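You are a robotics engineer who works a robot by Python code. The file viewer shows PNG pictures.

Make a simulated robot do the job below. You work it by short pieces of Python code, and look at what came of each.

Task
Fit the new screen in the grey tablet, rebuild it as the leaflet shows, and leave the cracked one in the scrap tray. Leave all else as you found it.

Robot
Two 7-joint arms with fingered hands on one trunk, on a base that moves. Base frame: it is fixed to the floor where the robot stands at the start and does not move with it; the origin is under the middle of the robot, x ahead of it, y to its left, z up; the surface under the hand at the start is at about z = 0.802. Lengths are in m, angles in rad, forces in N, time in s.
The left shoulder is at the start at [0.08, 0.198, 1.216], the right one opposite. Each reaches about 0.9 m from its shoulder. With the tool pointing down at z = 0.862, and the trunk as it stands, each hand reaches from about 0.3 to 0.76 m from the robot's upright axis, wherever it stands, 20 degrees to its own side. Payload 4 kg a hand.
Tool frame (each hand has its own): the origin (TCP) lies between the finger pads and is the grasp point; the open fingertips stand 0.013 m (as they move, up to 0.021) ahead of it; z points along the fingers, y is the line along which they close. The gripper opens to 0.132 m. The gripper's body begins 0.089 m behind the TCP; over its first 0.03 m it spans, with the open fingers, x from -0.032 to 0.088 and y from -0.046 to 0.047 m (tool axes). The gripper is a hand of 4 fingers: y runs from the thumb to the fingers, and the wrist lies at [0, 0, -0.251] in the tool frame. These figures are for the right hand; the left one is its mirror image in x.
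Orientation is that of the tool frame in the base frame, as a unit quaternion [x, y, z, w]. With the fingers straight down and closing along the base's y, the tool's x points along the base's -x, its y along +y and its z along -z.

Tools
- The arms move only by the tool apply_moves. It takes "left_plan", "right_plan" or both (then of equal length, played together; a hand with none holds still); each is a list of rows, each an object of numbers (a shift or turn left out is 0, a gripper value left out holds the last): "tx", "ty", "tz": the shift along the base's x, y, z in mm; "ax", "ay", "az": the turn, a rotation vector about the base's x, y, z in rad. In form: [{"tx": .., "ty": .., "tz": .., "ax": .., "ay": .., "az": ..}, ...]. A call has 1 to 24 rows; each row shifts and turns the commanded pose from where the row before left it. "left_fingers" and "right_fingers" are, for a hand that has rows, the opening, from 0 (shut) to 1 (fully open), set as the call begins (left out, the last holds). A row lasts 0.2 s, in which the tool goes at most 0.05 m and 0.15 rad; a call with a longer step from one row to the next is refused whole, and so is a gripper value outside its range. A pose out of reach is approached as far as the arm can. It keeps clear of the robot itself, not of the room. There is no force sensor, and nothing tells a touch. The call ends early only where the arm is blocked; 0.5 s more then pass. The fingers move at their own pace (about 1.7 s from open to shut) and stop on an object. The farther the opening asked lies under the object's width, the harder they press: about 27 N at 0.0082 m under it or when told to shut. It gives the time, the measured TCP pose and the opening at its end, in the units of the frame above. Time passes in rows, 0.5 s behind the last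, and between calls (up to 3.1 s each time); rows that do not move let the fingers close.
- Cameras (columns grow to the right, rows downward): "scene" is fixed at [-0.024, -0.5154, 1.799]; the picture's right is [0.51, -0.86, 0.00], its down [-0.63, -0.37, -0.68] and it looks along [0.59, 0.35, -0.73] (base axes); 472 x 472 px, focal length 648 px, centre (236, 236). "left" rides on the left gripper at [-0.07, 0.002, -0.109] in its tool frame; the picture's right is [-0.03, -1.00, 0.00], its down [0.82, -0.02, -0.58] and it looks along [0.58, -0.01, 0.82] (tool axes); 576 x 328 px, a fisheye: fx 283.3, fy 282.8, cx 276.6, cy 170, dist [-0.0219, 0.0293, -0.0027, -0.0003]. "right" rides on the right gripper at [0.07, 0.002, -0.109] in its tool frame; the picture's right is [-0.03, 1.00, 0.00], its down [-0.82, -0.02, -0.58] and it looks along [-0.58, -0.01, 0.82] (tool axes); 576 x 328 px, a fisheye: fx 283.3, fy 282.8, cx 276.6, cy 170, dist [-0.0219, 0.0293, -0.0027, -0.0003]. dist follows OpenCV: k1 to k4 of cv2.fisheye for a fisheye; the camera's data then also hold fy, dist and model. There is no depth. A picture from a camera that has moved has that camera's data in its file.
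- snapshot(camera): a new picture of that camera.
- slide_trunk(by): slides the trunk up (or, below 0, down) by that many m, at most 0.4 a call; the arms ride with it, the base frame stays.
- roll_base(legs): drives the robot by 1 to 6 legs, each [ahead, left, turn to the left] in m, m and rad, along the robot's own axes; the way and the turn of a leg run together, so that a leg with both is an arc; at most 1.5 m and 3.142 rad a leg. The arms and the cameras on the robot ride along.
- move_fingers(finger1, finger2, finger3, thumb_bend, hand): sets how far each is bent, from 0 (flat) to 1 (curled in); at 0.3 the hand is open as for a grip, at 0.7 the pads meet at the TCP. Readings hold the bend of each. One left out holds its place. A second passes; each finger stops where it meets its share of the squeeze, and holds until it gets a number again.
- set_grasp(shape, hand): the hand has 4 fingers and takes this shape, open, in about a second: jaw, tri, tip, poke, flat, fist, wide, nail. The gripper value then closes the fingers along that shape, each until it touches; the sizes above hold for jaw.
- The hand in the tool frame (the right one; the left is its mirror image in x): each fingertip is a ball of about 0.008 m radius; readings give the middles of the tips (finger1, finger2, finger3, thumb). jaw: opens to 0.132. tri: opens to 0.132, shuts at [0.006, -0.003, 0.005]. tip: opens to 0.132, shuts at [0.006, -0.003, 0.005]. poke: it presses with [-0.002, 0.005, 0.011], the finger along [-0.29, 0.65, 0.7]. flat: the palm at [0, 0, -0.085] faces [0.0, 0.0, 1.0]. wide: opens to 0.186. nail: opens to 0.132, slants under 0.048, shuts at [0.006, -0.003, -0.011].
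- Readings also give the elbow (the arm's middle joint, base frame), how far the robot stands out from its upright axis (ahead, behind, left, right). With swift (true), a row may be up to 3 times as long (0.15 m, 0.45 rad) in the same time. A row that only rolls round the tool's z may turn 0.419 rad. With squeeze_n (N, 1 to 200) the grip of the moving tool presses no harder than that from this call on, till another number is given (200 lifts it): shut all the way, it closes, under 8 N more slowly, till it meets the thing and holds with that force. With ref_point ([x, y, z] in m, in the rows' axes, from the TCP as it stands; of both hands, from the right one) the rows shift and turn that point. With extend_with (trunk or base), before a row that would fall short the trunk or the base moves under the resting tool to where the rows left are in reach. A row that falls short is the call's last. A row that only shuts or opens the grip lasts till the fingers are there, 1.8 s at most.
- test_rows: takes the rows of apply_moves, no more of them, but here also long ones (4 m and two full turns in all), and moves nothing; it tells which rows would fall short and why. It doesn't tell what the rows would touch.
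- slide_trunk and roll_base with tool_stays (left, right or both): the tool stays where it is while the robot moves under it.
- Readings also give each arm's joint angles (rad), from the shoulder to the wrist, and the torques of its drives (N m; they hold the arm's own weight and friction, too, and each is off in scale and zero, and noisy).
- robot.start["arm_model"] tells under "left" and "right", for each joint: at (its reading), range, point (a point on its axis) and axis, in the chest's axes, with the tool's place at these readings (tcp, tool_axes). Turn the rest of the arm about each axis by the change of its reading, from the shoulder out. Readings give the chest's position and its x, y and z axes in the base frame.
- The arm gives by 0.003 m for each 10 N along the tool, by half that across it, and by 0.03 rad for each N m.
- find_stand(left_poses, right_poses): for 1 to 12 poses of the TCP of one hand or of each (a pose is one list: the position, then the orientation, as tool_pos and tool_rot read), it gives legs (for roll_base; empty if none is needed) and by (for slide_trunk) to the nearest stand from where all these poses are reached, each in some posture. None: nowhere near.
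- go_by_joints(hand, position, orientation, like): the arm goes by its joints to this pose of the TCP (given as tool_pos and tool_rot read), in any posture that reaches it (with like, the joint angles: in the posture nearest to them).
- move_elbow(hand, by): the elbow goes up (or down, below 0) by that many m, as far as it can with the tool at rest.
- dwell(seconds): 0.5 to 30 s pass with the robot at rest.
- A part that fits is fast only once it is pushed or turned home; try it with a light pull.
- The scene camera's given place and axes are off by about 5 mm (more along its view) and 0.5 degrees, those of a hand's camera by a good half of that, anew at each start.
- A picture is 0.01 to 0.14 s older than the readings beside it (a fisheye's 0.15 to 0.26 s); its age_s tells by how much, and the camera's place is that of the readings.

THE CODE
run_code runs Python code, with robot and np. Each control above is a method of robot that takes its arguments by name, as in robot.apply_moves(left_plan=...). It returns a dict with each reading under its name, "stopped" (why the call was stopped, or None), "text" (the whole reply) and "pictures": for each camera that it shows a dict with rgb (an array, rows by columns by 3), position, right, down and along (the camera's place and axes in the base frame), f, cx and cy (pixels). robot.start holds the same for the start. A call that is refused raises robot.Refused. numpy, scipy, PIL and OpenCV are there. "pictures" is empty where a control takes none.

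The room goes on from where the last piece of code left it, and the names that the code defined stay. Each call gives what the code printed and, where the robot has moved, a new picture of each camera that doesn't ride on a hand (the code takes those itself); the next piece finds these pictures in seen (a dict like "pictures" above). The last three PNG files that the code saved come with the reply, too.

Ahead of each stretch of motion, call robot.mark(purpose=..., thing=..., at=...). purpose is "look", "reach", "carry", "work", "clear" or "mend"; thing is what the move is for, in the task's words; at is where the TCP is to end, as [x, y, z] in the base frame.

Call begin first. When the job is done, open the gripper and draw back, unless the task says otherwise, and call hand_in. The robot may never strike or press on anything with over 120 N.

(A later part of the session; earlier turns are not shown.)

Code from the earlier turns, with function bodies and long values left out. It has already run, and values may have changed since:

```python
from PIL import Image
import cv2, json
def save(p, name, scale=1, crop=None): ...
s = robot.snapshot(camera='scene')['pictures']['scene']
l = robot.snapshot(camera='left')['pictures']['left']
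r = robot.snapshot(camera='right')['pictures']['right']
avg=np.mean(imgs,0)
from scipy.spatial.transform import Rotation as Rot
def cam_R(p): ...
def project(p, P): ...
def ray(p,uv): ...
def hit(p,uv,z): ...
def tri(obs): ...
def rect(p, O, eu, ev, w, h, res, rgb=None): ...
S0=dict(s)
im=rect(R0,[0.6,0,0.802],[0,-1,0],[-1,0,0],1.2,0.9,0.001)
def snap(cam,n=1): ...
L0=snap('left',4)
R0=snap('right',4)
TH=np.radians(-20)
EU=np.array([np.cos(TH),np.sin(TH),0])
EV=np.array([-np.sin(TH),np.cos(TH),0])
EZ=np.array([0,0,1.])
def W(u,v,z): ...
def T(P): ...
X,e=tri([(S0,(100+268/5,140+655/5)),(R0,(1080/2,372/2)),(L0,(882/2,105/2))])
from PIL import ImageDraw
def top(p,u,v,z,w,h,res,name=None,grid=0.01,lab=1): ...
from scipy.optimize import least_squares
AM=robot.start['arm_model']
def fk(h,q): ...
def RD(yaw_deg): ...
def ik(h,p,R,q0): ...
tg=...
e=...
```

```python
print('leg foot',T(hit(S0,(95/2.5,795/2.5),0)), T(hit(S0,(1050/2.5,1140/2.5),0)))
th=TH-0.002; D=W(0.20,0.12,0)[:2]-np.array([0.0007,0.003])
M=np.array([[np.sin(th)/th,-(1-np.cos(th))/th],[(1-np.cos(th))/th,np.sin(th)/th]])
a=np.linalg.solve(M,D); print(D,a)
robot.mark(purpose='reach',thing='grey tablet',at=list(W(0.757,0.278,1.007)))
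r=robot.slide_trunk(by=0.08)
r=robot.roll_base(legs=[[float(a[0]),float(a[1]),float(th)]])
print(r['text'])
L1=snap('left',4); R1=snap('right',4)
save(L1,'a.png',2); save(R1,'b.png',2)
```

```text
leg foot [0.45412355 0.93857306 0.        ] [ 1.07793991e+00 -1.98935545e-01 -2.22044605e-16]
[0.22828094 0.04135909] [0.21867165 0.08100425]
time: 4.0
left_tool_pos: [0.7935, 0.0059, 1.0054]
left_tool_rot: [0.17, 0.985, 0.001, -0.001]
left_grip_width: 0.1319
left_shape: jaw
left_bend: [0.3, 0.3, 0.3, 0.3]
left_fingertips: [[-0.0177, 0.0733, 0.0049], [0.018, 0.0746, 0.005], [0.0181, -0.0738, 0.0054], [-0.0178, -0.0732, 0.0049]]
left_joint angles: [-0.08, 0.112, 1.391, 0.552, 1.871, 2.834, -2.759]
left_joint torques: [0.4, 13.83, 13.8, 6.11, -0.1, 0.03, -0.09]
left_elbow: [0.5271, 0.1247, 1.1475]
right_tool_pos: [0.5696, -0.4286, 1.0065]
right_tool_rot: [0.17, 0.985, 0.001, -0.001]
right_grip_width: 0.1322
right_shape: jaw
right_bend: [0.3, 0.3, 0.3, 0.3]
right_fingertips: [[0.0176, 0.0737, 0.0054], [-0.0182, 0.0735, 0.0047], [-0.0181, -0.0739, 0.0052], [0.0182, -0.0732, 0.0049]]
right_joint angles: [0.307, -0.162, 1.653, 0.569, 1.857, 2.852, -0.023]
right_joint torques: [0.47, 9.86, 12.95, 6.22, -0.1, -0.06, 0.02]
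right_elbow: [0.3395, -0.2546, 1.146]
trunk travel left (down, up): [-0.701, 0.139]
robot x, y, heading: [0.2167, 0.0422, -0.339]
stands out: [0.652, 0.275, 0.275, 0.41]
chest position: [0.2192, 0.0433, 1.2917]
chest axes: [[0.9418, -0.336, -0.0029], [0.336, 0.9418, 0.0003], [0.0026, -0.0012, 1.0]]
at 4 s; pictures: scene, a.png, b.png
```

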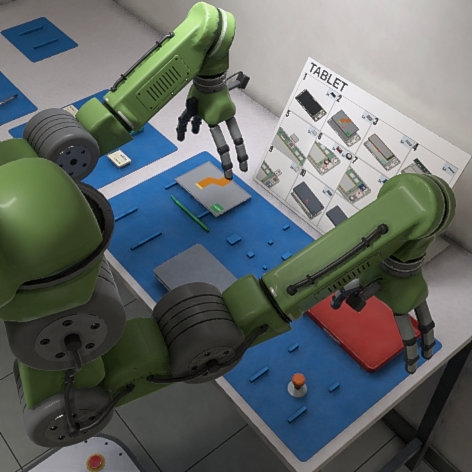

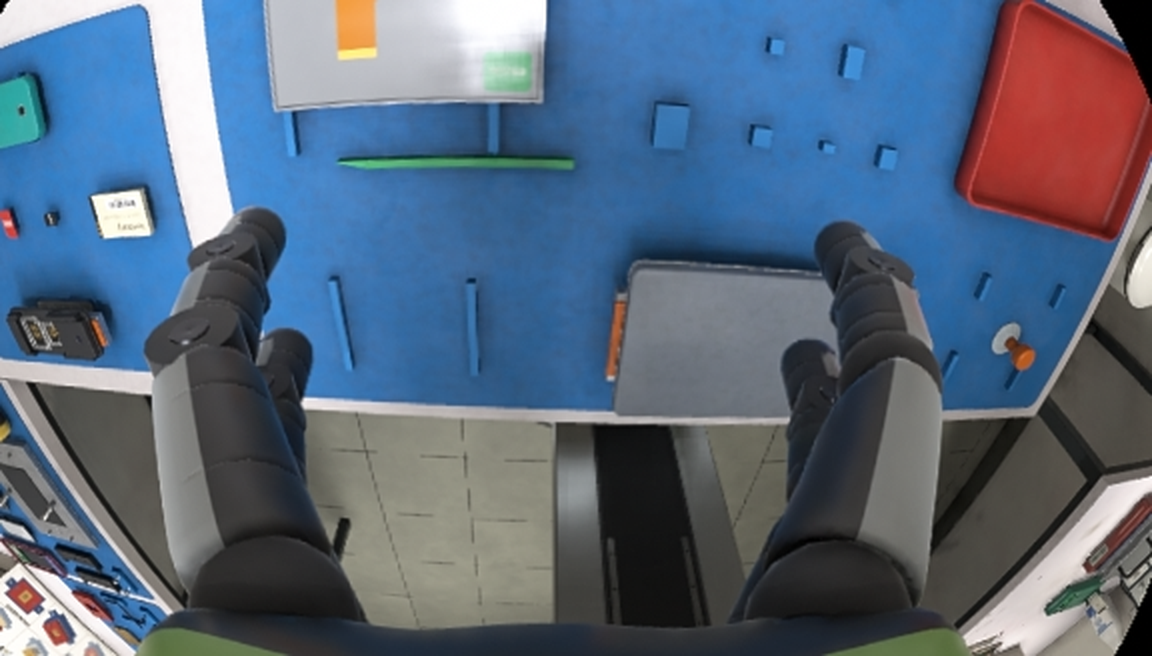

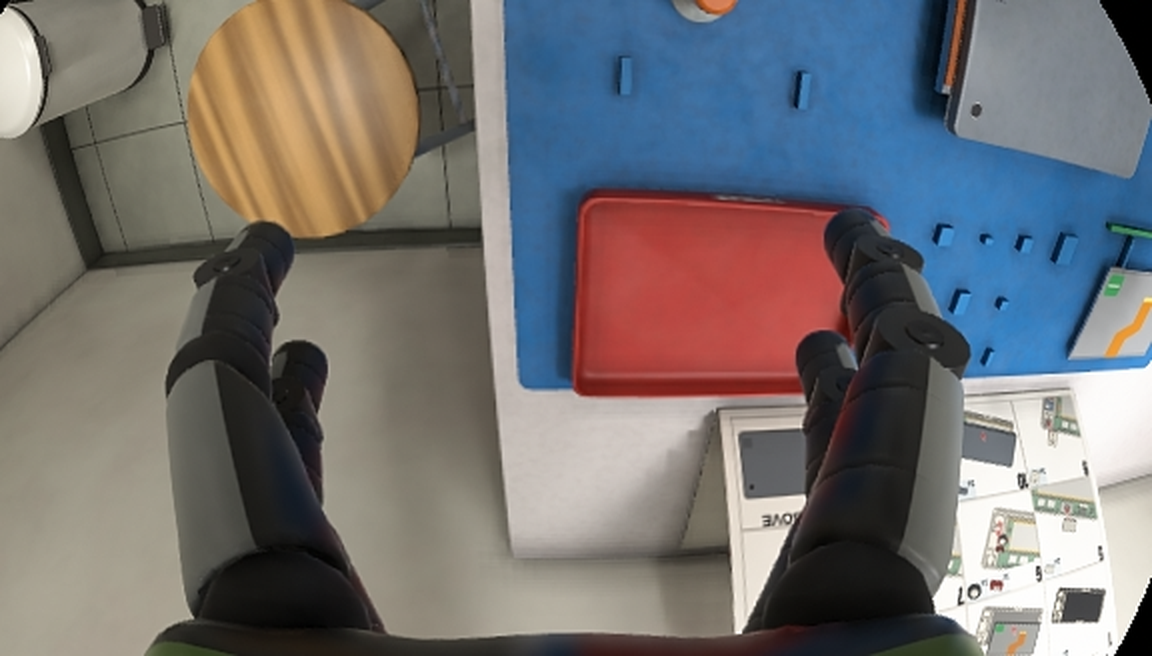

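```python
ST={'r':r}
def pose(h):
    r=ST['r']; return np.array(r[h+'_tool_pos']),Rot.from_quat(r[h+'_tool_rot'])
def snap(cam,n=3):
    rs=[robot.snapshot(camera=cam) for i in range(n)]
    ps=[x['pictures'][cam] for x in rs]
    p=dict(ps[-1]); p['rgb']=np.mean([np.asarray(q['rgb']).astype(float) for q in ps],0).round().astype(np.uint8)
    p['cam']=cam
    if cam!='scene':
        rr=rs[-1] if cam+'_tool_pos' in rs[-1] else ST['r']
        p['tp']=np.array(rr[cam+'_tool_pos']); p['tq']=np.array(rr[cam+'_tool_rot']); p['tips']=np.array(rr[cam+'_fingertips'])
    return p
print(robot.snapshot(camera='left').keys())
for p,h in ((L1,'left'),(R1,'right')):
    p['cam']=h; p['tp']=np.array(r[h+'_tool_pos']); p['tq']=np.array(r[h+'_tool_rot']); p['tips']=np.array(r[h+'_fingertips'])
for p,h in ((L0,'left'),(R0,'right')):
    p['cam']=h; p['tp']=np.array(robot.start[h+'_tool_pos']); p['tq']=np.array(robot.start[h+'_tool_rot']); p['tips']=np.array(robot.start[h+'_fingertips'])
for p in (L0,L1,R0,R1):
    Rt=Rot.from_quat(p['tq']).as_matrix(); print((Rt.T@(p['position']-p['tp'])).round(4),(Rt.T@cam_R(p)).T.round(4).tolist())
top(L1,0.70,0.17,0.806,0.72,0.40,0.0005,'a.png',0.02)
top(R1,0.70,0.10,0.806,0.72,0.40,0.0005,'b.png',0.02)
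S1=snap('scene'); top(S1,0.70,0.14,0.806,0.72,0.40,0.0005,'c.png',0.02)
```

```text
dict_keys(['stopped', 'text', 'taken', 'pictures'])
[-0.0695  0.0029 -0.1078] [[-0.0212, -0.9998, -0.0], [0.8173, -0.0174, -0.576], [0.5758, -0.0122, 0.8176]]
[-0.068   0.0004 -0.1095] [[-0.0246, -0.9997, -0.0006], [0.8169, -0.0197, -0.5764], [0.5763, -0.0147, 0.8172]]
[ 0.07    0.0014 -0.1088] [[-0.0253, 0.9997, -0.0012], [-0.8161, -0.0213, -0.5773], [-0.5772, -0.0137, 0.8164]]
[ 0.0701 -0.0011 -0.1088] [[-0.025, 0.9997, -0.0004], [-0.8163, -0.0206, -0.5772], [-0.5771, -0.014, 0.8165]]
at 4 s; pictures: a.png, b.png, c.png
```

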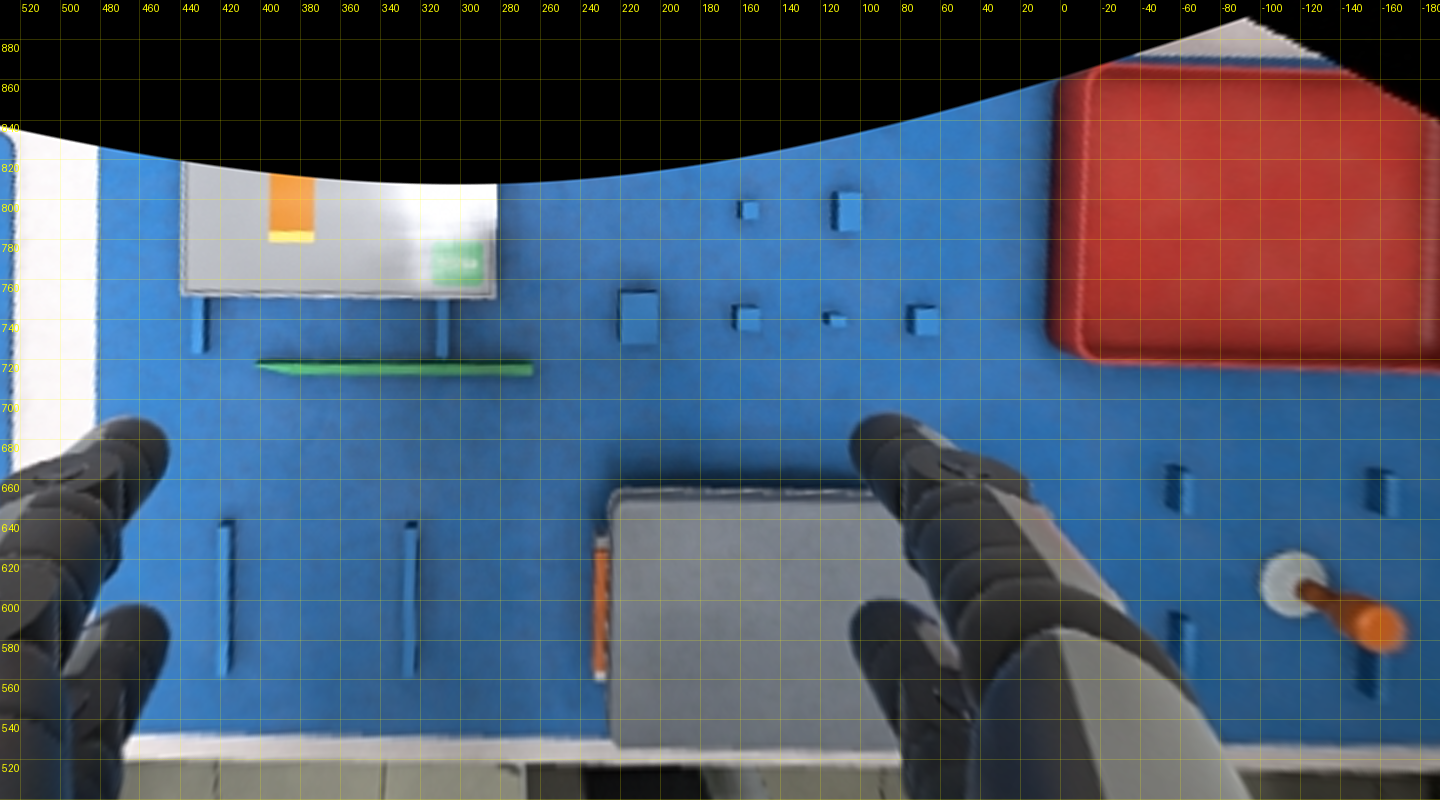

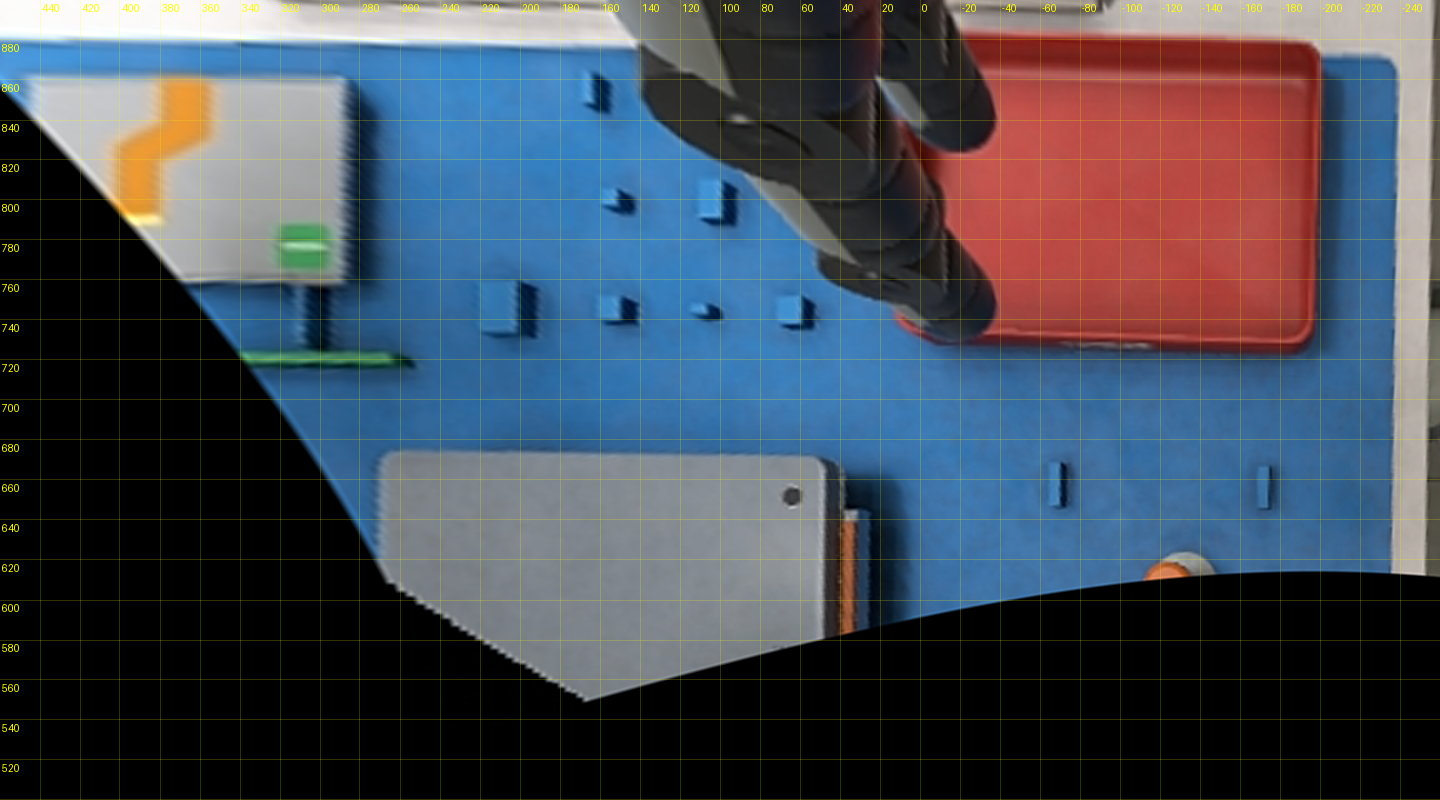

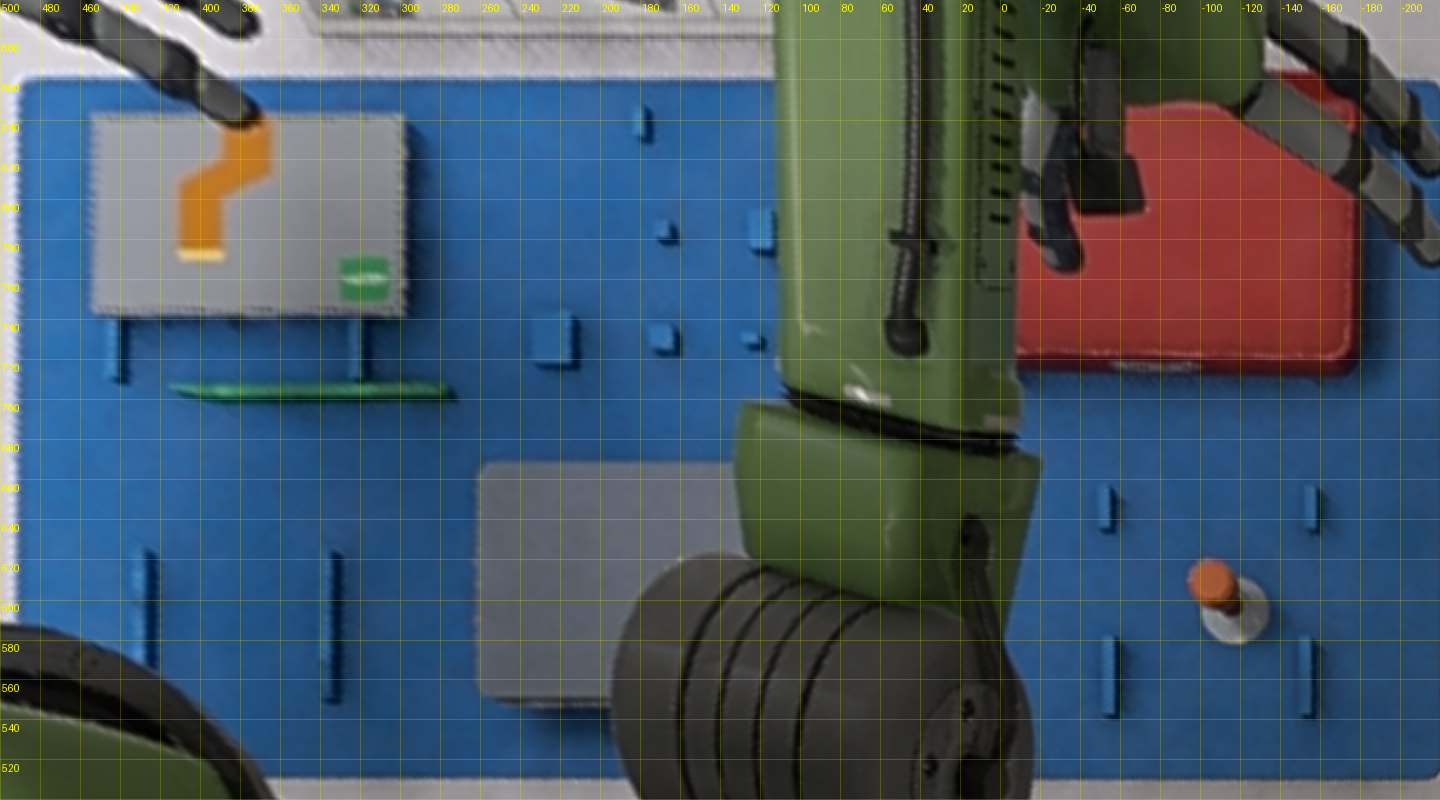

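```python
from scipy.spatial.transform import Slerp
import pickle
CMD={h:list(pose(h)) for h in ('left','right')}
LOG=[]; PICS={'L0':L0,'R0':R0,'L1':L1,'R1':R1,'S0':S0,'S1':S1}
def snap(cam,n=3,name=None):
    ps=[robot.snapshot(camera=cam)['pictures'][cam] for i in range(n)]
    p=dict(ps[-1]); p['rgb']=np.mean([np.asarray(q['rgb']).astype(float) for q in ps],0).round().astype(np.uint8)
    p['cam']=cam
    if cam!='scene':
        rr=ST['r']
        p['tp']=np.array(rr[cam+'_tool_pos']); p['tq']=np.array(rr[cam+'_tool_rot']); p['tips']=np.array(rr[cam+'_fingertips'])
        p['cp']=CMD[cam][0].copy(); p['cq']=CMD[cam][1].as_quat(); p['q']=np.array(rr[cam+'_joint angles']); p['chest']=(np.array(rr['chest position']),np.array(rr['chest axes']))
    if name: PICS[name]=p
    return p
def path(h,wps,step=0.035,astep=0.12,n=None,ease=True):
    # wps: list of (pos,rot or None); returns list of poses (one per row), corners rounded by sampling
    P=[CMD[h][0]]; R=[CMD[h][1]]
    for p,q in wps: P.append(np.array(p,float)); R.append(R[-1] if q is None else q)
    L=[max(np.linalg.norm(P[i+1]-P[i])/step,(R[i+1]*R[i].inv()).magnitude()/astep,1e-6) for i in range(len(P)-1)]
    c=np.r_[0,np.cumsum(L)]; tot=c[-1]
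    if n is None: n=max(1,int(np.ceil(tot-1e-6))+(1 if (ease and tot>1.5) else 0))
    w=np.ones(n)
    if ease and n>=3: w[0]=w[-1]=0.5
    s=np.minimum(np.cumsum(w)/w.sum()*tot,tot)
    sl=Slerp(c,Rot.concatenate(R))
    return [(np.array([np.interp(x,c,[p[k] for p in P]) for k in range(3)]),sl(x)) for x in s]
def rows(h,poses):
    out=[]; p0,r0=CMD[h]
    for p,q in poses:
        d=(p-p0)*1000; a=(q*r0.inv()).as_rotvec()
        out.append(dict(tx=float(d[0]),ty=float(d[1]),tz=float(d[2]),ax=float(a[0]),ay=float(a[1]),az=float(a[2]))); p0,r0=p,q
    return out
def yaw_of(R):
    y=R.apply([0,1,0]); return np.degrees(np.arctan2(-y@EU,y@EV))
def report(h):
    r=ST['r']; p,q=pose(h); e=(q*CMD[h][1].inv()).as_rotvec()
    print(h,'t',r['time'],'uvz',(T(p)*1000).round(1),'cmd',(T(CMD[h][0])*1000).round(1),'yaw %.1f'%yaw_of(q),'rot err',T(e).round(3),'w',r[h+'_grip_width'],'q',np.round(r[h+'_joint angles'],2),'stop',r['stopped'])
def play(left=None,right=None,lf=None,rf=None,**kw):
    n=max(len(left or []),len(right or [])); args=dict(kw); D={}
    for h,ps,f in (('left',left,lf),('right',right,rf)):
        if ps is None: continue
        ps=list(ps)+[ps[-1]]*(n-len(ps)); D[h]=ps
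        args[h+'_plan']=rows(h,ps)
        if f is not None: args[h+'_fingers']=float(f)
    r=robot.apply_moves(**args); ST['r']=r; ST['text']=r['text']
    for h in D:
        CMD[h]=[D[h][-1][0].copy(),D[h][-1][1]]
        LOG.append((h,r['time'],CMD[h][0].copy(),CMD[h][1].as_quat(),np.array(r[h+'_tool_pos']),np.array(r[h+'_tool_rot'])))
        report(h)
    if r['stopped']: print(r['text'])
    return r
def hold(h,n=1): return [(CMD[h][0].copy(),CMD[h][1])]*n
def test(left=None,right=None):
    a={}
    n=max(len(left or []),len(right or []))
    if left: a['left_plan']=rows('left',left+[left[-1]]*(n-len(left)))
    if right: a['right_plan']=rows('right',right+[right[-1]]*(n-len(right)))
    print(robot.test_rows(**a)['text'])
pl=path('left',[(W(0.68,0.21,0.96),RD(45))])
test(left=pl)
robot.mark(purpose='reach',thing='back cover of the grey tablet',at=list(W(0.607,0.135,0.90)))
r=play(left=pl); print(r['text']); print(r['pictures'].keys())
L2=snap('left',name='L2'); save(L2,'a.png',2)
```

```text
every row is in reach
left fingertips at the last pose, as now bent (base frame): [[0.695, 0.041, 0.957], [0.662, 0.025, 0.957], [0.725, -0.109, 0.957], [0.757, -0.094, 0.957]]
left t 6.4 uvz [679.6 211.5 960.7] cmd [680. 210. 960.] yaw 45.2 rot err [ 0.004 -0.002  0.003] w 0.1319 q [-0.25 -0.2   1.4   0.85  1.92  2.78 -1.76] stop None
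time: 6.4
left_tool_pos: [0.7109, -0.0337, 0.9607]
left_tool_rot: [-0.218, 0.976, 0.001, 0.002]
left_grip_width: 0.1319
left_shape: jaw
left_bend: [0.3, 0.3, 0.3, 0.3]
left_fingertips: [[-0.0177, 0.0733, 0.0049], [0.018, 0.0746, 0.005], [0.0181, -0.0738, 0.0054], [-0.0178, -0.0732, 0.0049]]
left_joint angles: [-0.25, -0.204, 1.395, 0.85, 1.922, 2.775, -1.758]
left_joint torques: [0.08, 11.19, 13.77, 5.69, -0.08, 0.01, -0.1]
left_elbow: [0.4694, 0.1286, 1.109]
right_tool_pos: [0.5692, -0.4288, 1.0063]
right_tool_rot: [0.17, 0.985, 0.001, -0.001]
right_grip_width: 0.1322
right_shape: jaw
right_bend: [0.3, 0.3, 0.3, 0.3]
right_fingertips: [[0.0176, 0.0737, 0.0054], [-0.0182, 0.0735, 0.0047], [-0.0181, -0.0739, 0.0052], [0.0182, -0.0732, 0.0049]]
right_joint angles: [0.307, -0.166, 1.611, 0.609, 1.873, 2.834, -0.007]
right_joint torques: [0.17, 9.97, 13.27, 6.73, -0.1, -0.16, 0.07]
right_elbow: [0.3381, -0.2525, 1.1509]
left joints allow a turn about the tool's z of: [1.396, -4.712]
trunk travel left (down, up): [-0.701, 0.139]
robot x, y, heading: [0.2166, 0.0422, -0.339]
stands out: [0.571, 0.275, 0.28, 0.411]
chest position: [0.2187, 0.0419, 1.2997]
chest axes: [[0.9418, -0.3361, -0.0022], [0.3361, 0.9418, 0.0006], [0.0019, -0.0013, 1.0]]
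dict_keys([])
at 6 s; pictures: scene, a.png
```

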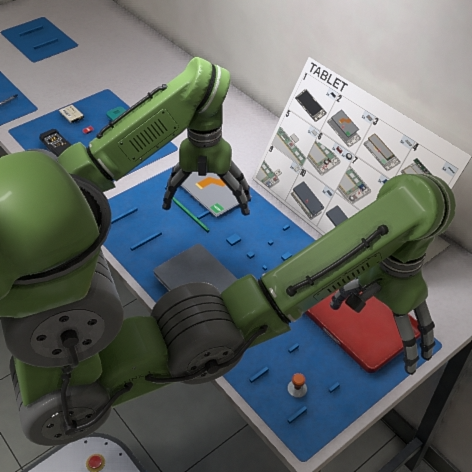

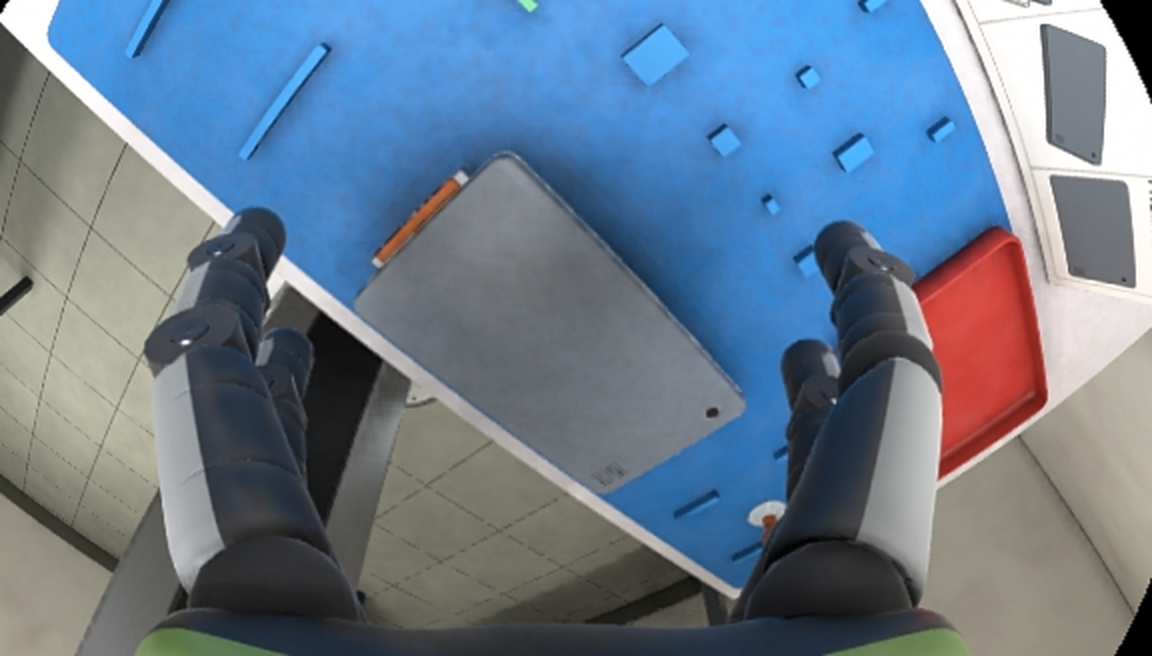

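```python
pl=path('left',[(W(0.607,0.135,0.895),RD(90))],n=14)
pr=path('right',[(W(0.607,-0.09,0.915),RD(90))],n=14,ease=False)
test(left=pl,right=pr)
r=play(left=pl,right=pr)
L3=snap('left',name='L3'); save(L3,'a.png',2)
R3=snap('right',name='R3'); save(R3,'b.png',2)
for p in (L2,L3,R3):
    Rt=Rot.from_quat(p['tq']).as_matrix(); print((Rt.T@(p['position']-p['tp'])).round(4),(Rt.T@cam_R(p)).T.round(4).tolist())
    Rt=Rot.from_quat(p['cq']).as_matrix(); print('   cmd',(Rt.T@(p['position']-p['cp'])).round(4),(Rt.T@cam_R(p)).T.round(4).tolist())
```

```text
every row is in reach
left fingertips at the last pose, as now bent (base frame): [[0.553, -0.037, 0.892], [0.541, -0.071, 0.892], [0.68, -0.122, 0.892], [0.692, -0.088, 0.892]]
right fingertips at the last pose, as now bent (base frame): [[0.463, -0.285, 0.911], [0.476, -0.251, 0.911], [0.615, -0.302, 0.911], [0.602, -0.335, 0.911]]
left t 10.3 uvz [605.6 136.8 898. ] cmd [607. 135. 895.] yaw 89.8 rot err [ 0.001  0.004 -0.004] w 0.1319 q [-0.48 -0.41  1.32  1.06  2.07  2.61 -0.59] stop None
right t 10.3 uvz [607.7 -91.5 917.2] cmd [607. -90. 915.] yaw 90.0 rot err [ 0.002 -0.001  0.001] w 0.1322 q [ 0.04 -0.71  1.6   1.09  2.1   2.58 -1.07] stop None
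[-0.0697  0.0008 -0.1086] [[-0.0247, -0.9997, 0.0007], [0.8144, -0.0206, -0.5801], [0.5798, -0.0137, 0.8147]]
   cmd [-0.07    0.0023 -0.1096] [[-0.0278, -0.9996, 0.0017], [0.8168, -0.0238, -0.5765], [0.5762, -0.0147, 0.8172]]
[-0.0681  0.0011 -0.1085] [[-0.0273, -0.9996, -0.0022], [0.8156, -0.021, -0.5782], [0.578, -0.0176, 0.8159]]
   cmd [-0.0699  0.0018 -0.1115] [[-0.0237, -0.9997, 0.0022], [0.8161, -0.0207, -0.5776], [0.5775, -0.012, 0.8163]]
[ 0.0701  0.0016 -0.1086] [[-0.0261, 0.9996, 0.0005], [-0.8168, -0.021, -0.5764], [-0.5762, -0.0154, 0.8172]]
   cmd [ 0.0718  0.0009 -0.1107] [[-0.0252, 0.9996, 0.0016], [-0.8159, -0.0196, -0.5778], [-0.5775, -0.0158, 0.8162]]
at 10 s; pictures: scene, a.png, b.png
```

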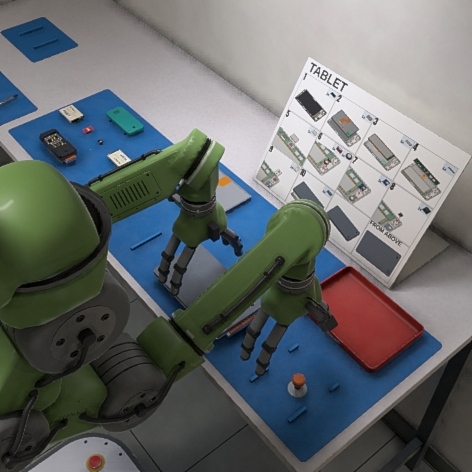

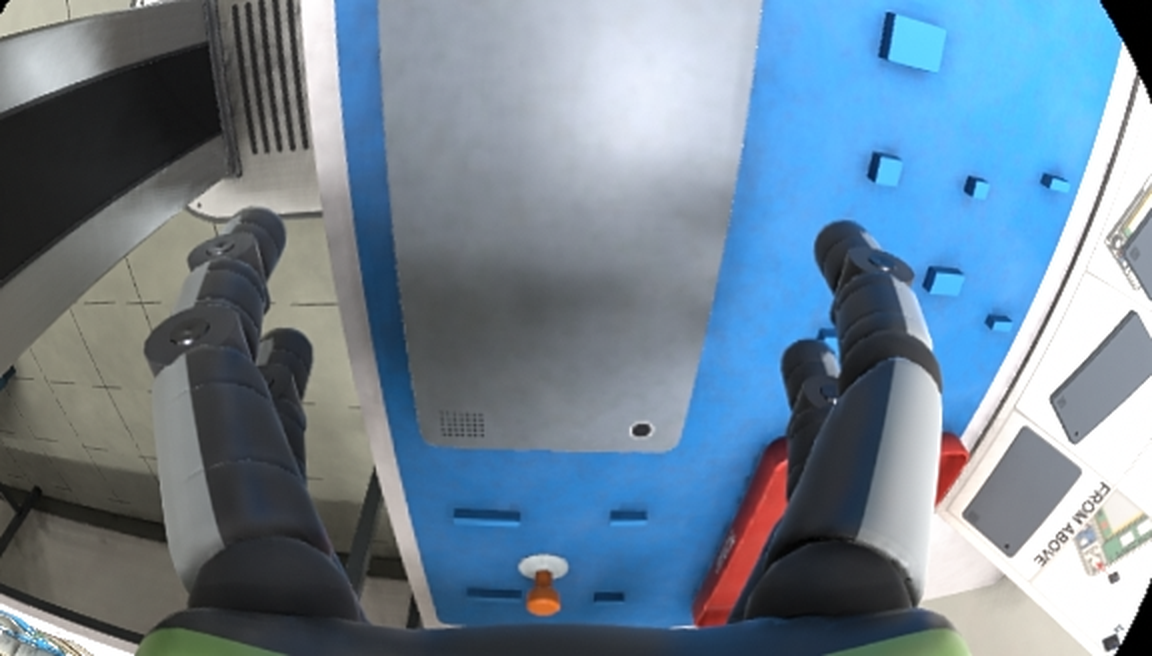

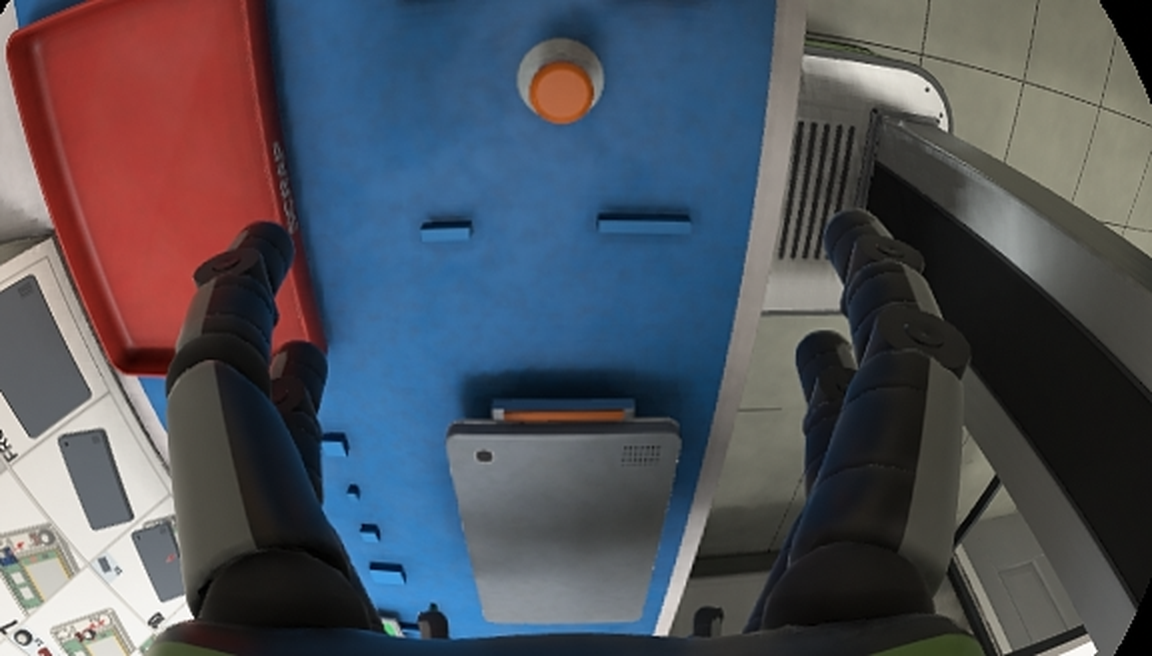

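```python
from scipy import ndimage as ndi
def matmask(p):
    x=np.asarray(p['rgb']).astype(float); R_,G_,B_=x[...,0],x[...,1],x[...,2]
    m=(B_>R_*1.6)&(B_>70)&(G_>R_*1.2)
    g=cv2.GaussianBlur(np.log(x.sum(2)+10),(0,0),0.7)
    e=np.hypot(ndi.sobel(g,0),ndi.sobel(g,1))/8
    m&=e<0.02
    return ndi.binary_erosion(m,iterations=3)
MU,MV,MW,MH,MR=0.70,0.13,0.74,0.38,0.001
def matrect(p,z):
    x=np.asarray(p['rgb']).astype(np.float32); g=np.log(x[...,1]+x[...,2]+x[...,0]+10)
    Wd=int(round(MW/MR));Hd=int(round(MH/MR))
    uu,vv=np.meshgrid((np.arange(Wd)-Wd/2)*MR,(np.arange(Hd)-Hd/2)*MR)
    P=W(MU,MV,z)-uu[...,None]*EV-vv[...,None]*EU
    m=project(p,P).astype(np.float32)
    G=cv2.remap(g,m[...,0],m[...,1],cv2.INTER_CUBIC); K=cv2.remap(matmask(p).astype(np.float32),m[...,0],m[...,1],cv2.INTER_LINEAR)>0.99
    K=K.astype(np.float32)
    lo=cv2.GaussianBlur(G*K,(0,0),4)/np.maximum(cv2.GaussianBlur(K,(0,0),4),1e-3)
    hi=cv2.GaussianBlur(G*K,(0,0),1.0)/np.maximum(cv2.GaussianBlur(K,(0,0),1.0),1e-3)
    return (hi-lo)*K,K
ims=[]
for n in ('L2','L3','R3'):
    G,K=matrect(PICS[n],0.803); ims.append(np.clip(128+G*4000,0,255))
Image.fromarray(np.vstack(ims).astype(np.uint8)).save('a.png')
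```

```text
at 10 s; pictures: a.png
```

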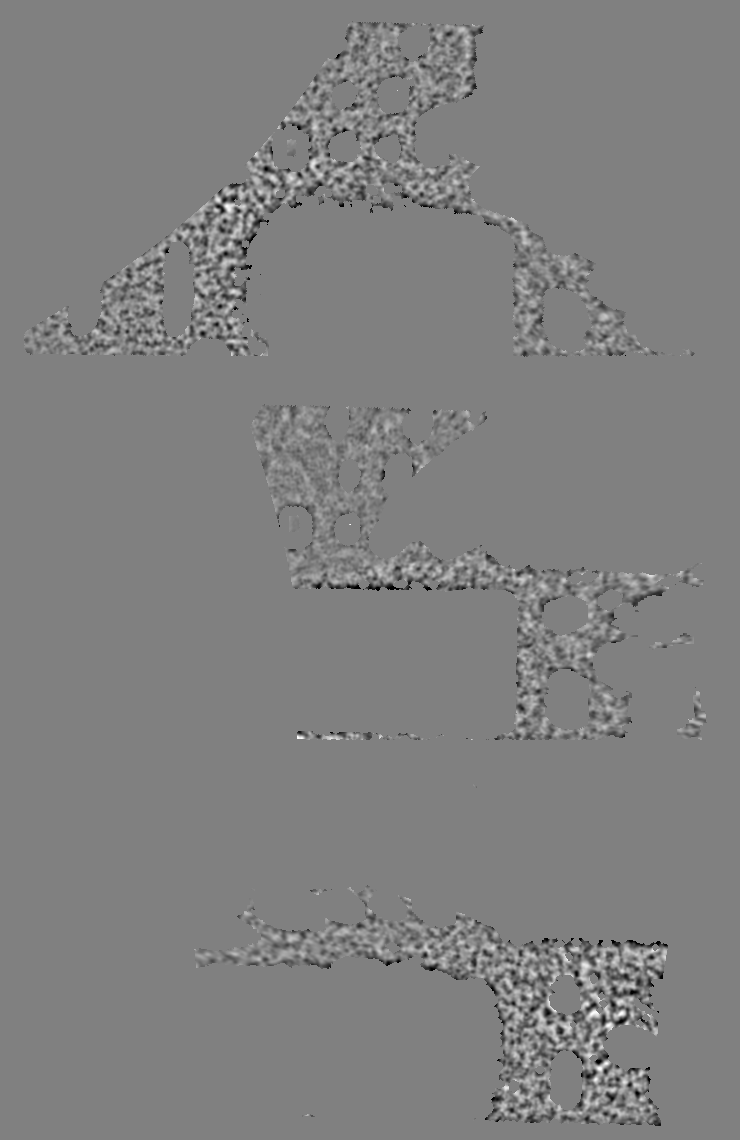

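```python
def matpt(x,y,z): return W(MU,MV,z)-(x-round(MW/MR)/2)*MR*EV-(y-round(MH/MR)/2)*MR*EU
def match_pair(pa,pb,z,A=None,B=None,hs=14,sr=10,step=16,thr=0.55):
    Ga,Ka=A or matrect(pa,z); Gb,Kb=B or matrect(pb,z); out=[]
    H_,W_=Ga.shape
    for y in range(hs+sr,H_-hs-sr,step):
        for x in range(hs+sr,W_-hs-sr,step):
            ka=Ka[y-hs:y+hs+1,x-hs:x+hs+1]
            if ka.mean()<0.6 or Kb[y-hs:y+hs+1,x-hs:x+hs+1].mean()<0.6: continue
            ga=np.clip(Ga[y-hs:y+hs+1,x-hs:x+hs+1],-.03,.03); sl=np.s_[y-hs-sr:y+hs+sr+1,x-hs-sr:x+hs+sr+1]; gb=np.clip(Gb[sl],-.03,.03); kb=Kb[sl]
            cc=lambda b,a: cv2.matchTemplate(b.astype(np.float32),a.astype(np.float32),cv2.TM_CCORR)
            n=cc(kb,ka); s=cc(gb,ga)/np.sqrt(np.maximum(cc(gb*gb,ka)*cc(kb,ga*ga),1e-12)); s[n<0.45*ka.size]=0
            j,i=np.unravel_index(s.argmax(),s.shape)
            if s[j,i]<thr or j in(0,2*sr) or i in(0,2*sr): continue
            dx=0.5*(s[j,i-1]-s[j,i+1])/(s[j,i-1]-2*s[j,i]+s[j,i+1]); dy=0.5*(s[j-1,i]-s[j+1,i])/(s[j-1,i]-2*s[j,i]+s[j+1,i])
            out.append((project(pa,matpt(x,y,z)),project(pb,matpt(x+i-sr+dx,y+j-sr+dy,z)),s[j,i],i-sr+dx,j-sr+dy,x,y))
    return out
names=['L1','L2','L3','R1','R3']
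MRs={n:matrect(PICS[n],0.802) for n in names}
MATCH={}
for i,a in enumerate(names):
    for b in names[i+1:]:
        m=match_pair(PICS[a],PICS[b],0.802,MRs[a],MRs[b]); MATCH[a,b]=m
        if m:
            d=np.array([x[2:5] for x in m]); print(a,b,len(m),np.median(d,0).round(2),d.std(0).round(2))
```

```text
L1 L2 121 [ 0.79  1.05 -0.05] [0.08 0.6  0.49]
L1 L3 47 [0.68 4.66 0.65] [0.07 0.67 0.53]
L1 R1 42 [ 0.74  6.17 -3.15] [0.08 0.96 0.6 ]
L1 R3 33 [ 0.69  3.37 -0.75] [0.09 1.32 0.9 ]
L2 L3 45 [0.71 3.76 0.73] [0.08 0.35 0.5 ]
L2 R1 26 [ 0.69  5.35 -3.01] [0.07 1.31 0.53]
L2 R3 31 [ 0.64  2.57 -0.18] [0.08 1.08 0.95]
L3 R1 31 [ 0.62  1.82 -3.38] [0.07 1.37 0.74]
L3 R3 40 [ 0.66  0.06 -0.91] [0.08 2.27 1.12]
R1 R3 67 [ 0.83 -3.74  2.5 ] [0.08 0.25 0.54]
at 10 s; pictures: none, as the robot has not moved
```

```python
NOM={'left':(np.array([-0.07,0.002,-0.109]),np.array([[-0.0255,-0.9997,0.0],[0.8161,-0.0205,-0.5775],[0.5773,-0.0147,0.8164]]).T),
     'right':(np.array([0.07,0.002,-0.109]),np.array([[-0.0255,0.9997,0.0],[-0.8161,-0.0205,-0.5775],[-0.5773,-0.0147,0.8164]]).T)}
NOM={h:(v[0],Rot.from_matrix(v[1]).as_matrix()) for h,v in NOM.items()}
def mkcam(p,pos,R):
    q=dict(p); q['position']=pos; q['right'],q['down'],q['along']=R[:,0],R[:,1],R[:,2]; return q
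def sphere_outline(p,C,r,n=48):
    d=C-p['position']; D=np.linalg.norm(d); d=d/D; a=np.cross(d,[0.3,0.5,0.8]); a/=np.linalg.norm(a); b=np.cross(d,a)
    t=np.linspace(0,2*np.pi,n); s=r/D
    return project(p,p['position']+np.sqrt(1-s*s)*d+s*(np.cos(t)[:,None]*a+np.sin(t)[:,None]*b))
def zoom(p,box,sc,lines=(),pts=(),name=None,ticks=True,gain=1.0,gamma=1.0):
    x=np.asarray(p['rgb']).astype(np.float32)
    if gain!=1 or gamma!=1: x=np.clip(255*(x*gain/255)**gamma,0,255)
    im=Image.fromarray(x.astype(np.uint8)).crop(box); im=im.resize((int(im.width*sc),int(im.height*sc)),Image.BICUBIC); d=ImageDraw.Draw(im,'RGBA')
    f=lambda q:((q[0]-box[0]+0.5)*sc,(q[1]-box[1]+0.5)*sc)
    for L in lines:
        col=(255,0,0,200)
        if isinstance(L,tuple): L,col=L
        d.line([f(q) for q in L],fill=col,width=1)
    for q in pts:
        x,y=f(q); d.line([(x-5,y),(x+5,y)],fill=(255,0,255,255)); d.line([(x,y-5),(x,y+5)],fill=(255,0,255,255))
    if ticks:
        for k in range((box[0]//10+1)*10,box[2],10): x,_=f((k,0)); d.line([(x,0),(x,6)],fill=(255,255,0,255)); d.text((x+2,4),str(k),fill=(255,255,0,255))
        for k in range((box[1]//10+1)*10,box[3],10): _,y=f((0,k)); d.line([(0,y),(6,y)],fill=(255,255,0,255)); d.text((8,y-5),str(k),fill=(255,255,0,255))
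    if name: im.save(name)
    return im
def tile(ims,cols,name):
    w=max(i.width for i in ims); h=max(i.height for i in ims); rws=(len(ims)+cols-1)//cols
    o=Image.new('RGB',(w*cols,h*rws))
    for k,i in enumerate(ims): o.paste(i,((k%cols)*w,(k//cols)*h))
    o.save(name)
ims=[]
for n,h in (('L1','left'),('R0','right')):
    p=PICS[n]; c=mkcam(p,*NOM[h]); ls=[sphere_outline(c,t,0.008) for t in p['tips']]
    for box in ((95,92,175,212),(380,92,460,212)): ims.append(zoom(p,box,7,ls,gamma=0.7))
tile(ims[:2],2,'a.png'); tile(ims[2:],2,'b.png')
```

```text
at 10 s; pictures: a.png, b.png
```

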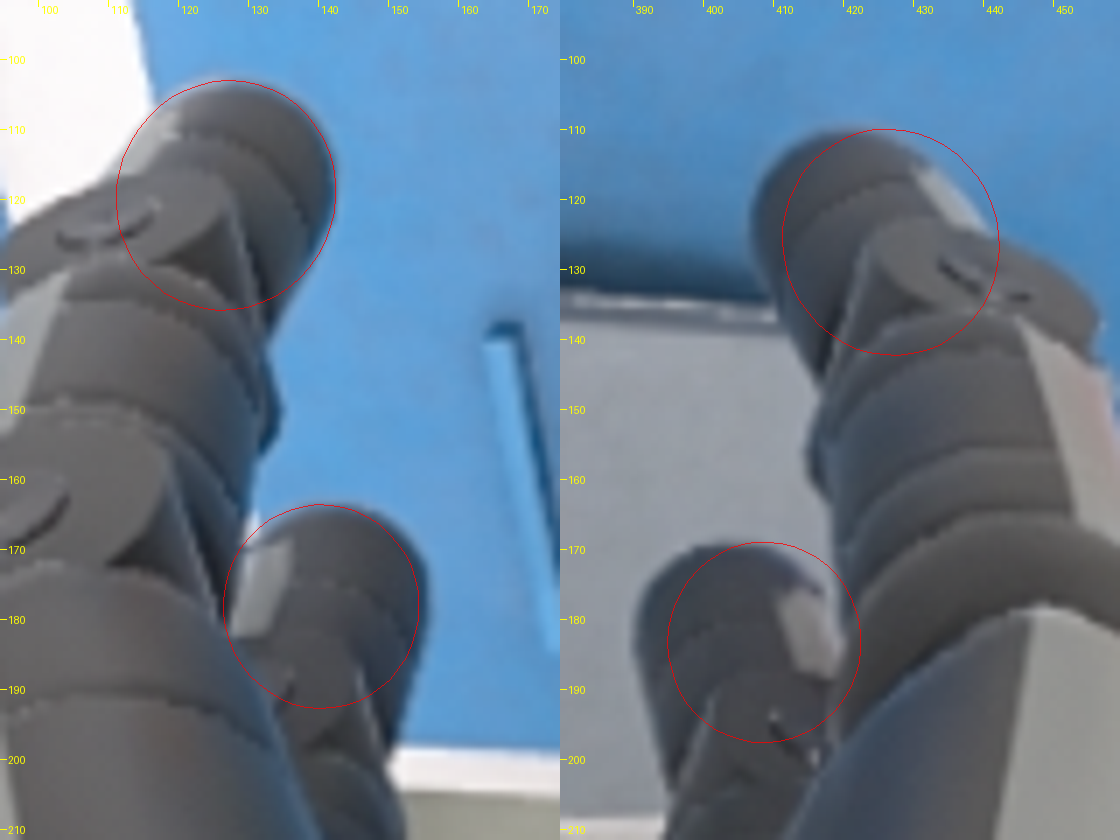

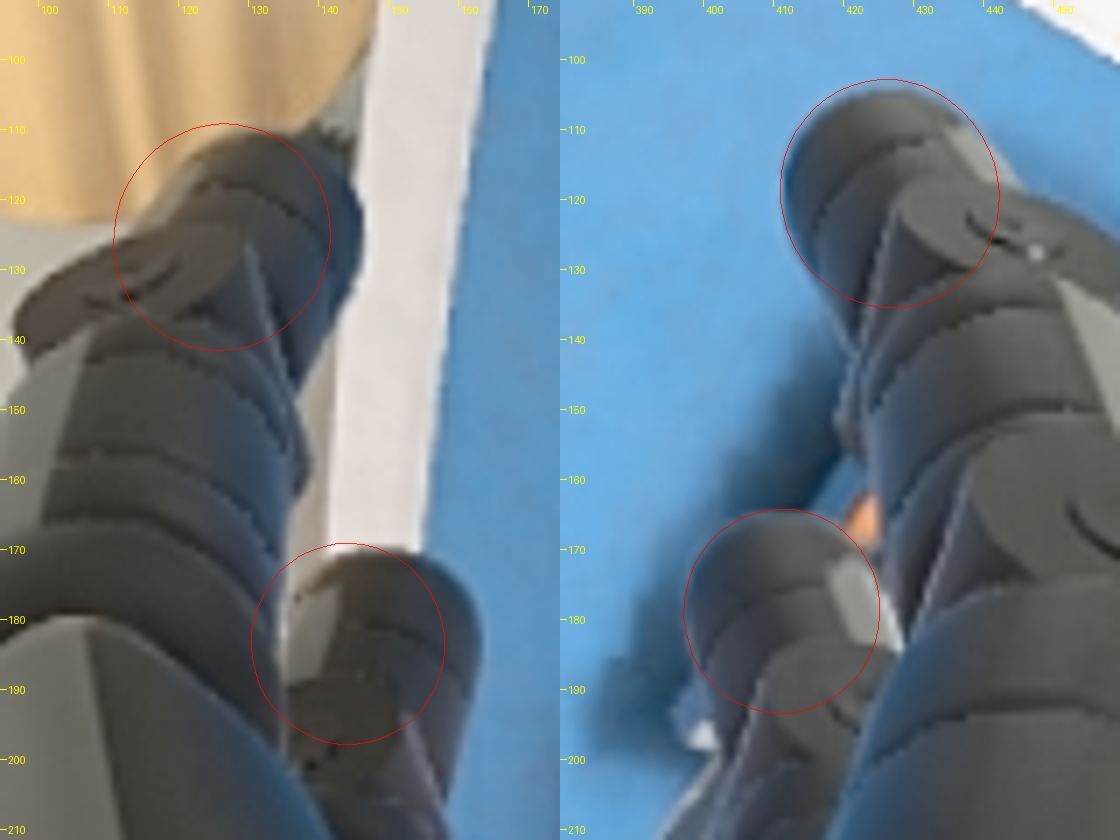

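```python
def rays(p,uv):
    uv=np.atleast_2d(uv); x=(uv[:,0]-p['cx'])/p['f']; y=(uv[:,1]-p['cy'])/p['fy']; td=np.hypot(x,y); k=p['dist']; th=td.copy()
    for i in range(12): th=td/(1+k[0]*th**2+k[1]*th**4+k[2]*th**6+k[3]*th**8)
    s=np.sin(th)/np.maximum(td,1e-12)
    return np.stack([x*s,y*s,np.cos(th)],1)   # camera axes
def edge_pts(p,c,angs,r0=9,r1=22):
    x=np.asarray(p['rgb']).astype(np.float32); out=[]
    for a in np.radians(angs):
        t=np.arange(r0,r1,0.1); X=c[0]+t*np.cos(a); Y=c[1]-t*np.sin(a)
        v=np.stack([ndi.map_coordinates(x[...,k],[Y,X],order=3) for k in range(3)],1).sum(1)
        g=ndi.gaussian_filter1d(v,4,order=1); i=g.argmax(); out.append((X[i],Y[i]))
    return np.array(out)
TIPOBS={'left':[],'right':[]}
spec={'left':[('L1',(127,119),(-0.018,0.074,0.005),range(-20,120,10)),('L1',(141,178),(0.018,0.074,0.005),range(-10,120,10)),('L2',(422,126),(-0.018,-0.074,0.005),range(60,190,10)),('L2',(404,184),(0.018,-0.074,0.005),range(60,190,10))],
      'right':[('R1',(131,126),(0.018,-0.074,0.005),range(-10,120,10)),('R1',(149,185),(-0.018,-0.074,0.005),range(-10,120,10)),('R0',(427,120),(0.018,0.074,0.005),range(60,200,10)),('R0',(412,179),(-0.018,0.074,0.005),range(60,190,10))]}
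for h in spec:
    for n,c,X,an in spec[h]:
        e=edge_pts(PICS[n],c,list(an),11,19); TIPOBS[h].append((np.array(X),rays(PICS[n],e),e)); print(h,np.hypot(*(e-c).T).round(1))
def mount(h,x): return NOM[h][0]+x[:3], NOM[h][1]@Rot.from_rotvec(x[3:6]).as_matrix()
def toolpose_given(p):
    h=p['cam']; Rt=Rot.from_matrix(cam_R(p)).as_matrix()@NOM[h][1].T; return p['position']-Rt@NOM[h][0],Rt
def BA(names,MATCH,src='cam',sp=0.0007,sr=0.002):
    idx={n:i for i,n in enumerate(names)}
    base={}
    for n in names:
        p=PICS[n]
        base[n]=toolpose_given(p) if src=='cam' else (p['tp'],Rot.from_quat(p['tq']).as_matrix())
    obs=[(a,b,rays(PICS[a],np.array([x[0] for x in m])),rays(PICS[b],np.array([x[1] for x in m]))) for (a,b),m in MATCH.items() if m and a in idx and b in idx]
    def unpack(x):
        Mn={'left':mount('left',x[:6]),'right':mount('right',x[6:12])}; C={}; Tl={}
        for n,i in idx.items():
            d=x[16+6*i:22+6*i]; tp=base[n][0]+d[:3]; Rt=Rot.from_rotvec(d[3:]).as_matrix()@base[n][1]; m=Mn[PICS[n]['cam']]
            C[n]=(tp+Rt@m[0],Rt@m[1]); Tl[n]=(tp,Rt)
        return Mn,C,Tl
    def f(x):
        Mn,C,Tl=unpack(x); res=[]; nrm=EZ-x[13]*EU-x[14]*EV; O=W(0.7,0.13,0.802+x[12])
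        def hp(c,r):
            d=r@c[1].T; t=((O-c[0])@nrm)/(d@nrm); return c[0]+t[:,None]*d
        for a,b,ra,rb in obs:
            e=(hp(C[a],ra)-hp(C[b],rb))[:,:2].ravel()/0.0005; res.append(e/(1+(e/2)**2)**0.25)
        for h in Mn:
            for X,rr,_ in TIPOBS[h]:
                d=rr@Mn[h][1].T; v=X-Mn[h][0]; dist=np.linalg.norm(np.cross(d,v),axis=1); e=(dist-0.008-x[15])/0.0004; res.append(e/(1+(e/2)**2)**0.25)
        res+=[x[0:3]/0.003,x[3:6]/0.006,x[6:9]/0.003,x[9:12]/0.006,[x[12]/0.005,x[13]/0.002,x[14]/0.002,x[15]/0.0003]]
        d=x[16:].reshape(-1,6); res+=[(d[:,:3]/sp).ravel(),(d[:,3:]/sr).ravel()]
        return np.concatenate(res)
    r=least_squares(f,np.zeros(16+6*len(names)),x_scale=0.001)
    x=r.x; cov=np.linalg.inv(r.jac.T@r.jac); sd=np.sqrt(np.diag(cov))
    print(src,'cost',r.cost*2,len(r.fun)); print('left',(x[:6]*1000).round(1),(sd[:6]*1000).round(1)); print('right',(x[6:12]*1000).round(1),(sd[6:12]*1000).round(1)); print('plane,ball',(x[12:16]*1000).round(2),(sd[12:16]*1000).round(2))
    for n,i in idx.items(): print(' ',n,(x[16+6*i:22+6*i]*1000).round(1))
    return x,unpack(x)
x,(Mn,C,Tl)=BA(names,MATCH,'tool')
x,(Mn,C,Tl)=BA(names,MATCH,'cam')
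```

```text
left [15.3 15.5 15.5 15.6 15.8 16.  16.2 16.2 16.1 16.1 15.7 15.3 15.  15.1]
left [14.9 14.7 14.9 15.4 15.2 15.1 15.2 15.2 14.7 14.6 14.3 14.4 13.9]
left [15.  15.3 15.8 16.2 15.9 16.4 16.3 16.3 16.2 16.2 16.1 18.1 15.2]
left [14.9 15.3 14.8 14.8 14.8 15.3 15.1 14.8 14.9 14.7 14.4 14.2 14.2]
right [15.6 15.4 15.5 15.4 16.2 16.2 16.  16.2 16.1 15.8 15.9 16.3 15.9]
right [14.5 14.4 14.6 15.  15.3 15.1 15.2 15.3 15.4 15.6 15.4 15.6 15.4]
right [15.6 15.6 16.1 15.7 16.  16.2 16.3 16.4 16.1 16.1 15.9 15.7 15.5 15.6]
right [13.1 13.1 12.9 15.9 13.2 13.8 13.8 14.3 14.6 14.8 14.4 14.4 13.4]
tool cost 609.4099577243893 1118
left [-3.  -0.7 -2.8 -6.7  4.6  0.7] [0.2 0.3 0.3 1.4 1.5 0.9]
right [ 1.9 -1.8 -2.7  2.3  1.  -1.6] [0.2 0.3 0.3 1.6 1.7 1. ]
plane,ball [ 0.71  2.14 -0.68  0.26] [0.58 1.16 1.16 0.14]
  L1 [ 0.5 -0.1  0.1 -0.8  2.6 -0.7]
  L2 [-0.9 -0.4  0.4  0.2  0.6 -0.8]
  L3 [-0.   0.1  0.2  0.  -0.1  0.2]
  R1 [ 0.5  0.3 -0.   0.3 -1.1 -1.2]
  R3 [-0.1  0.1 -0.7  0.2  0.3  1.8]
cam cost 639.1978074551895 1118
left [-2.8 -0.6 -3.  -4.9  4.9  0.8] [0.2 0.3 0.3 1.4 1.5 0.9]
right [ 2.1 -1.7 -2.6  0.9  0.6 -2. ] [0.2 0.3 0.3 1.6 1.7 1. ]
plane,ball [ 0.79  3.35 -0.31  0.28] [0.58 1.16 1.16 0.14]
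  L1 [ 1.8 -0.6 -0.3  0.1  3.2  0.4]
  L2 [-1.4 -0.8  0.4 -0.3 -1.9 -0.1]
  L3 [-0.9  0.7  0.4 -0.3  1.2 -1.6]
  R1 [ 1.3  1.6 -0.1  0.7 -1.1 -1.5]
  R3 [-0.7 -0.9 -0.5  0.5  0.   2.6]
at 10 s; pictures: none, as the robot has not moved
```

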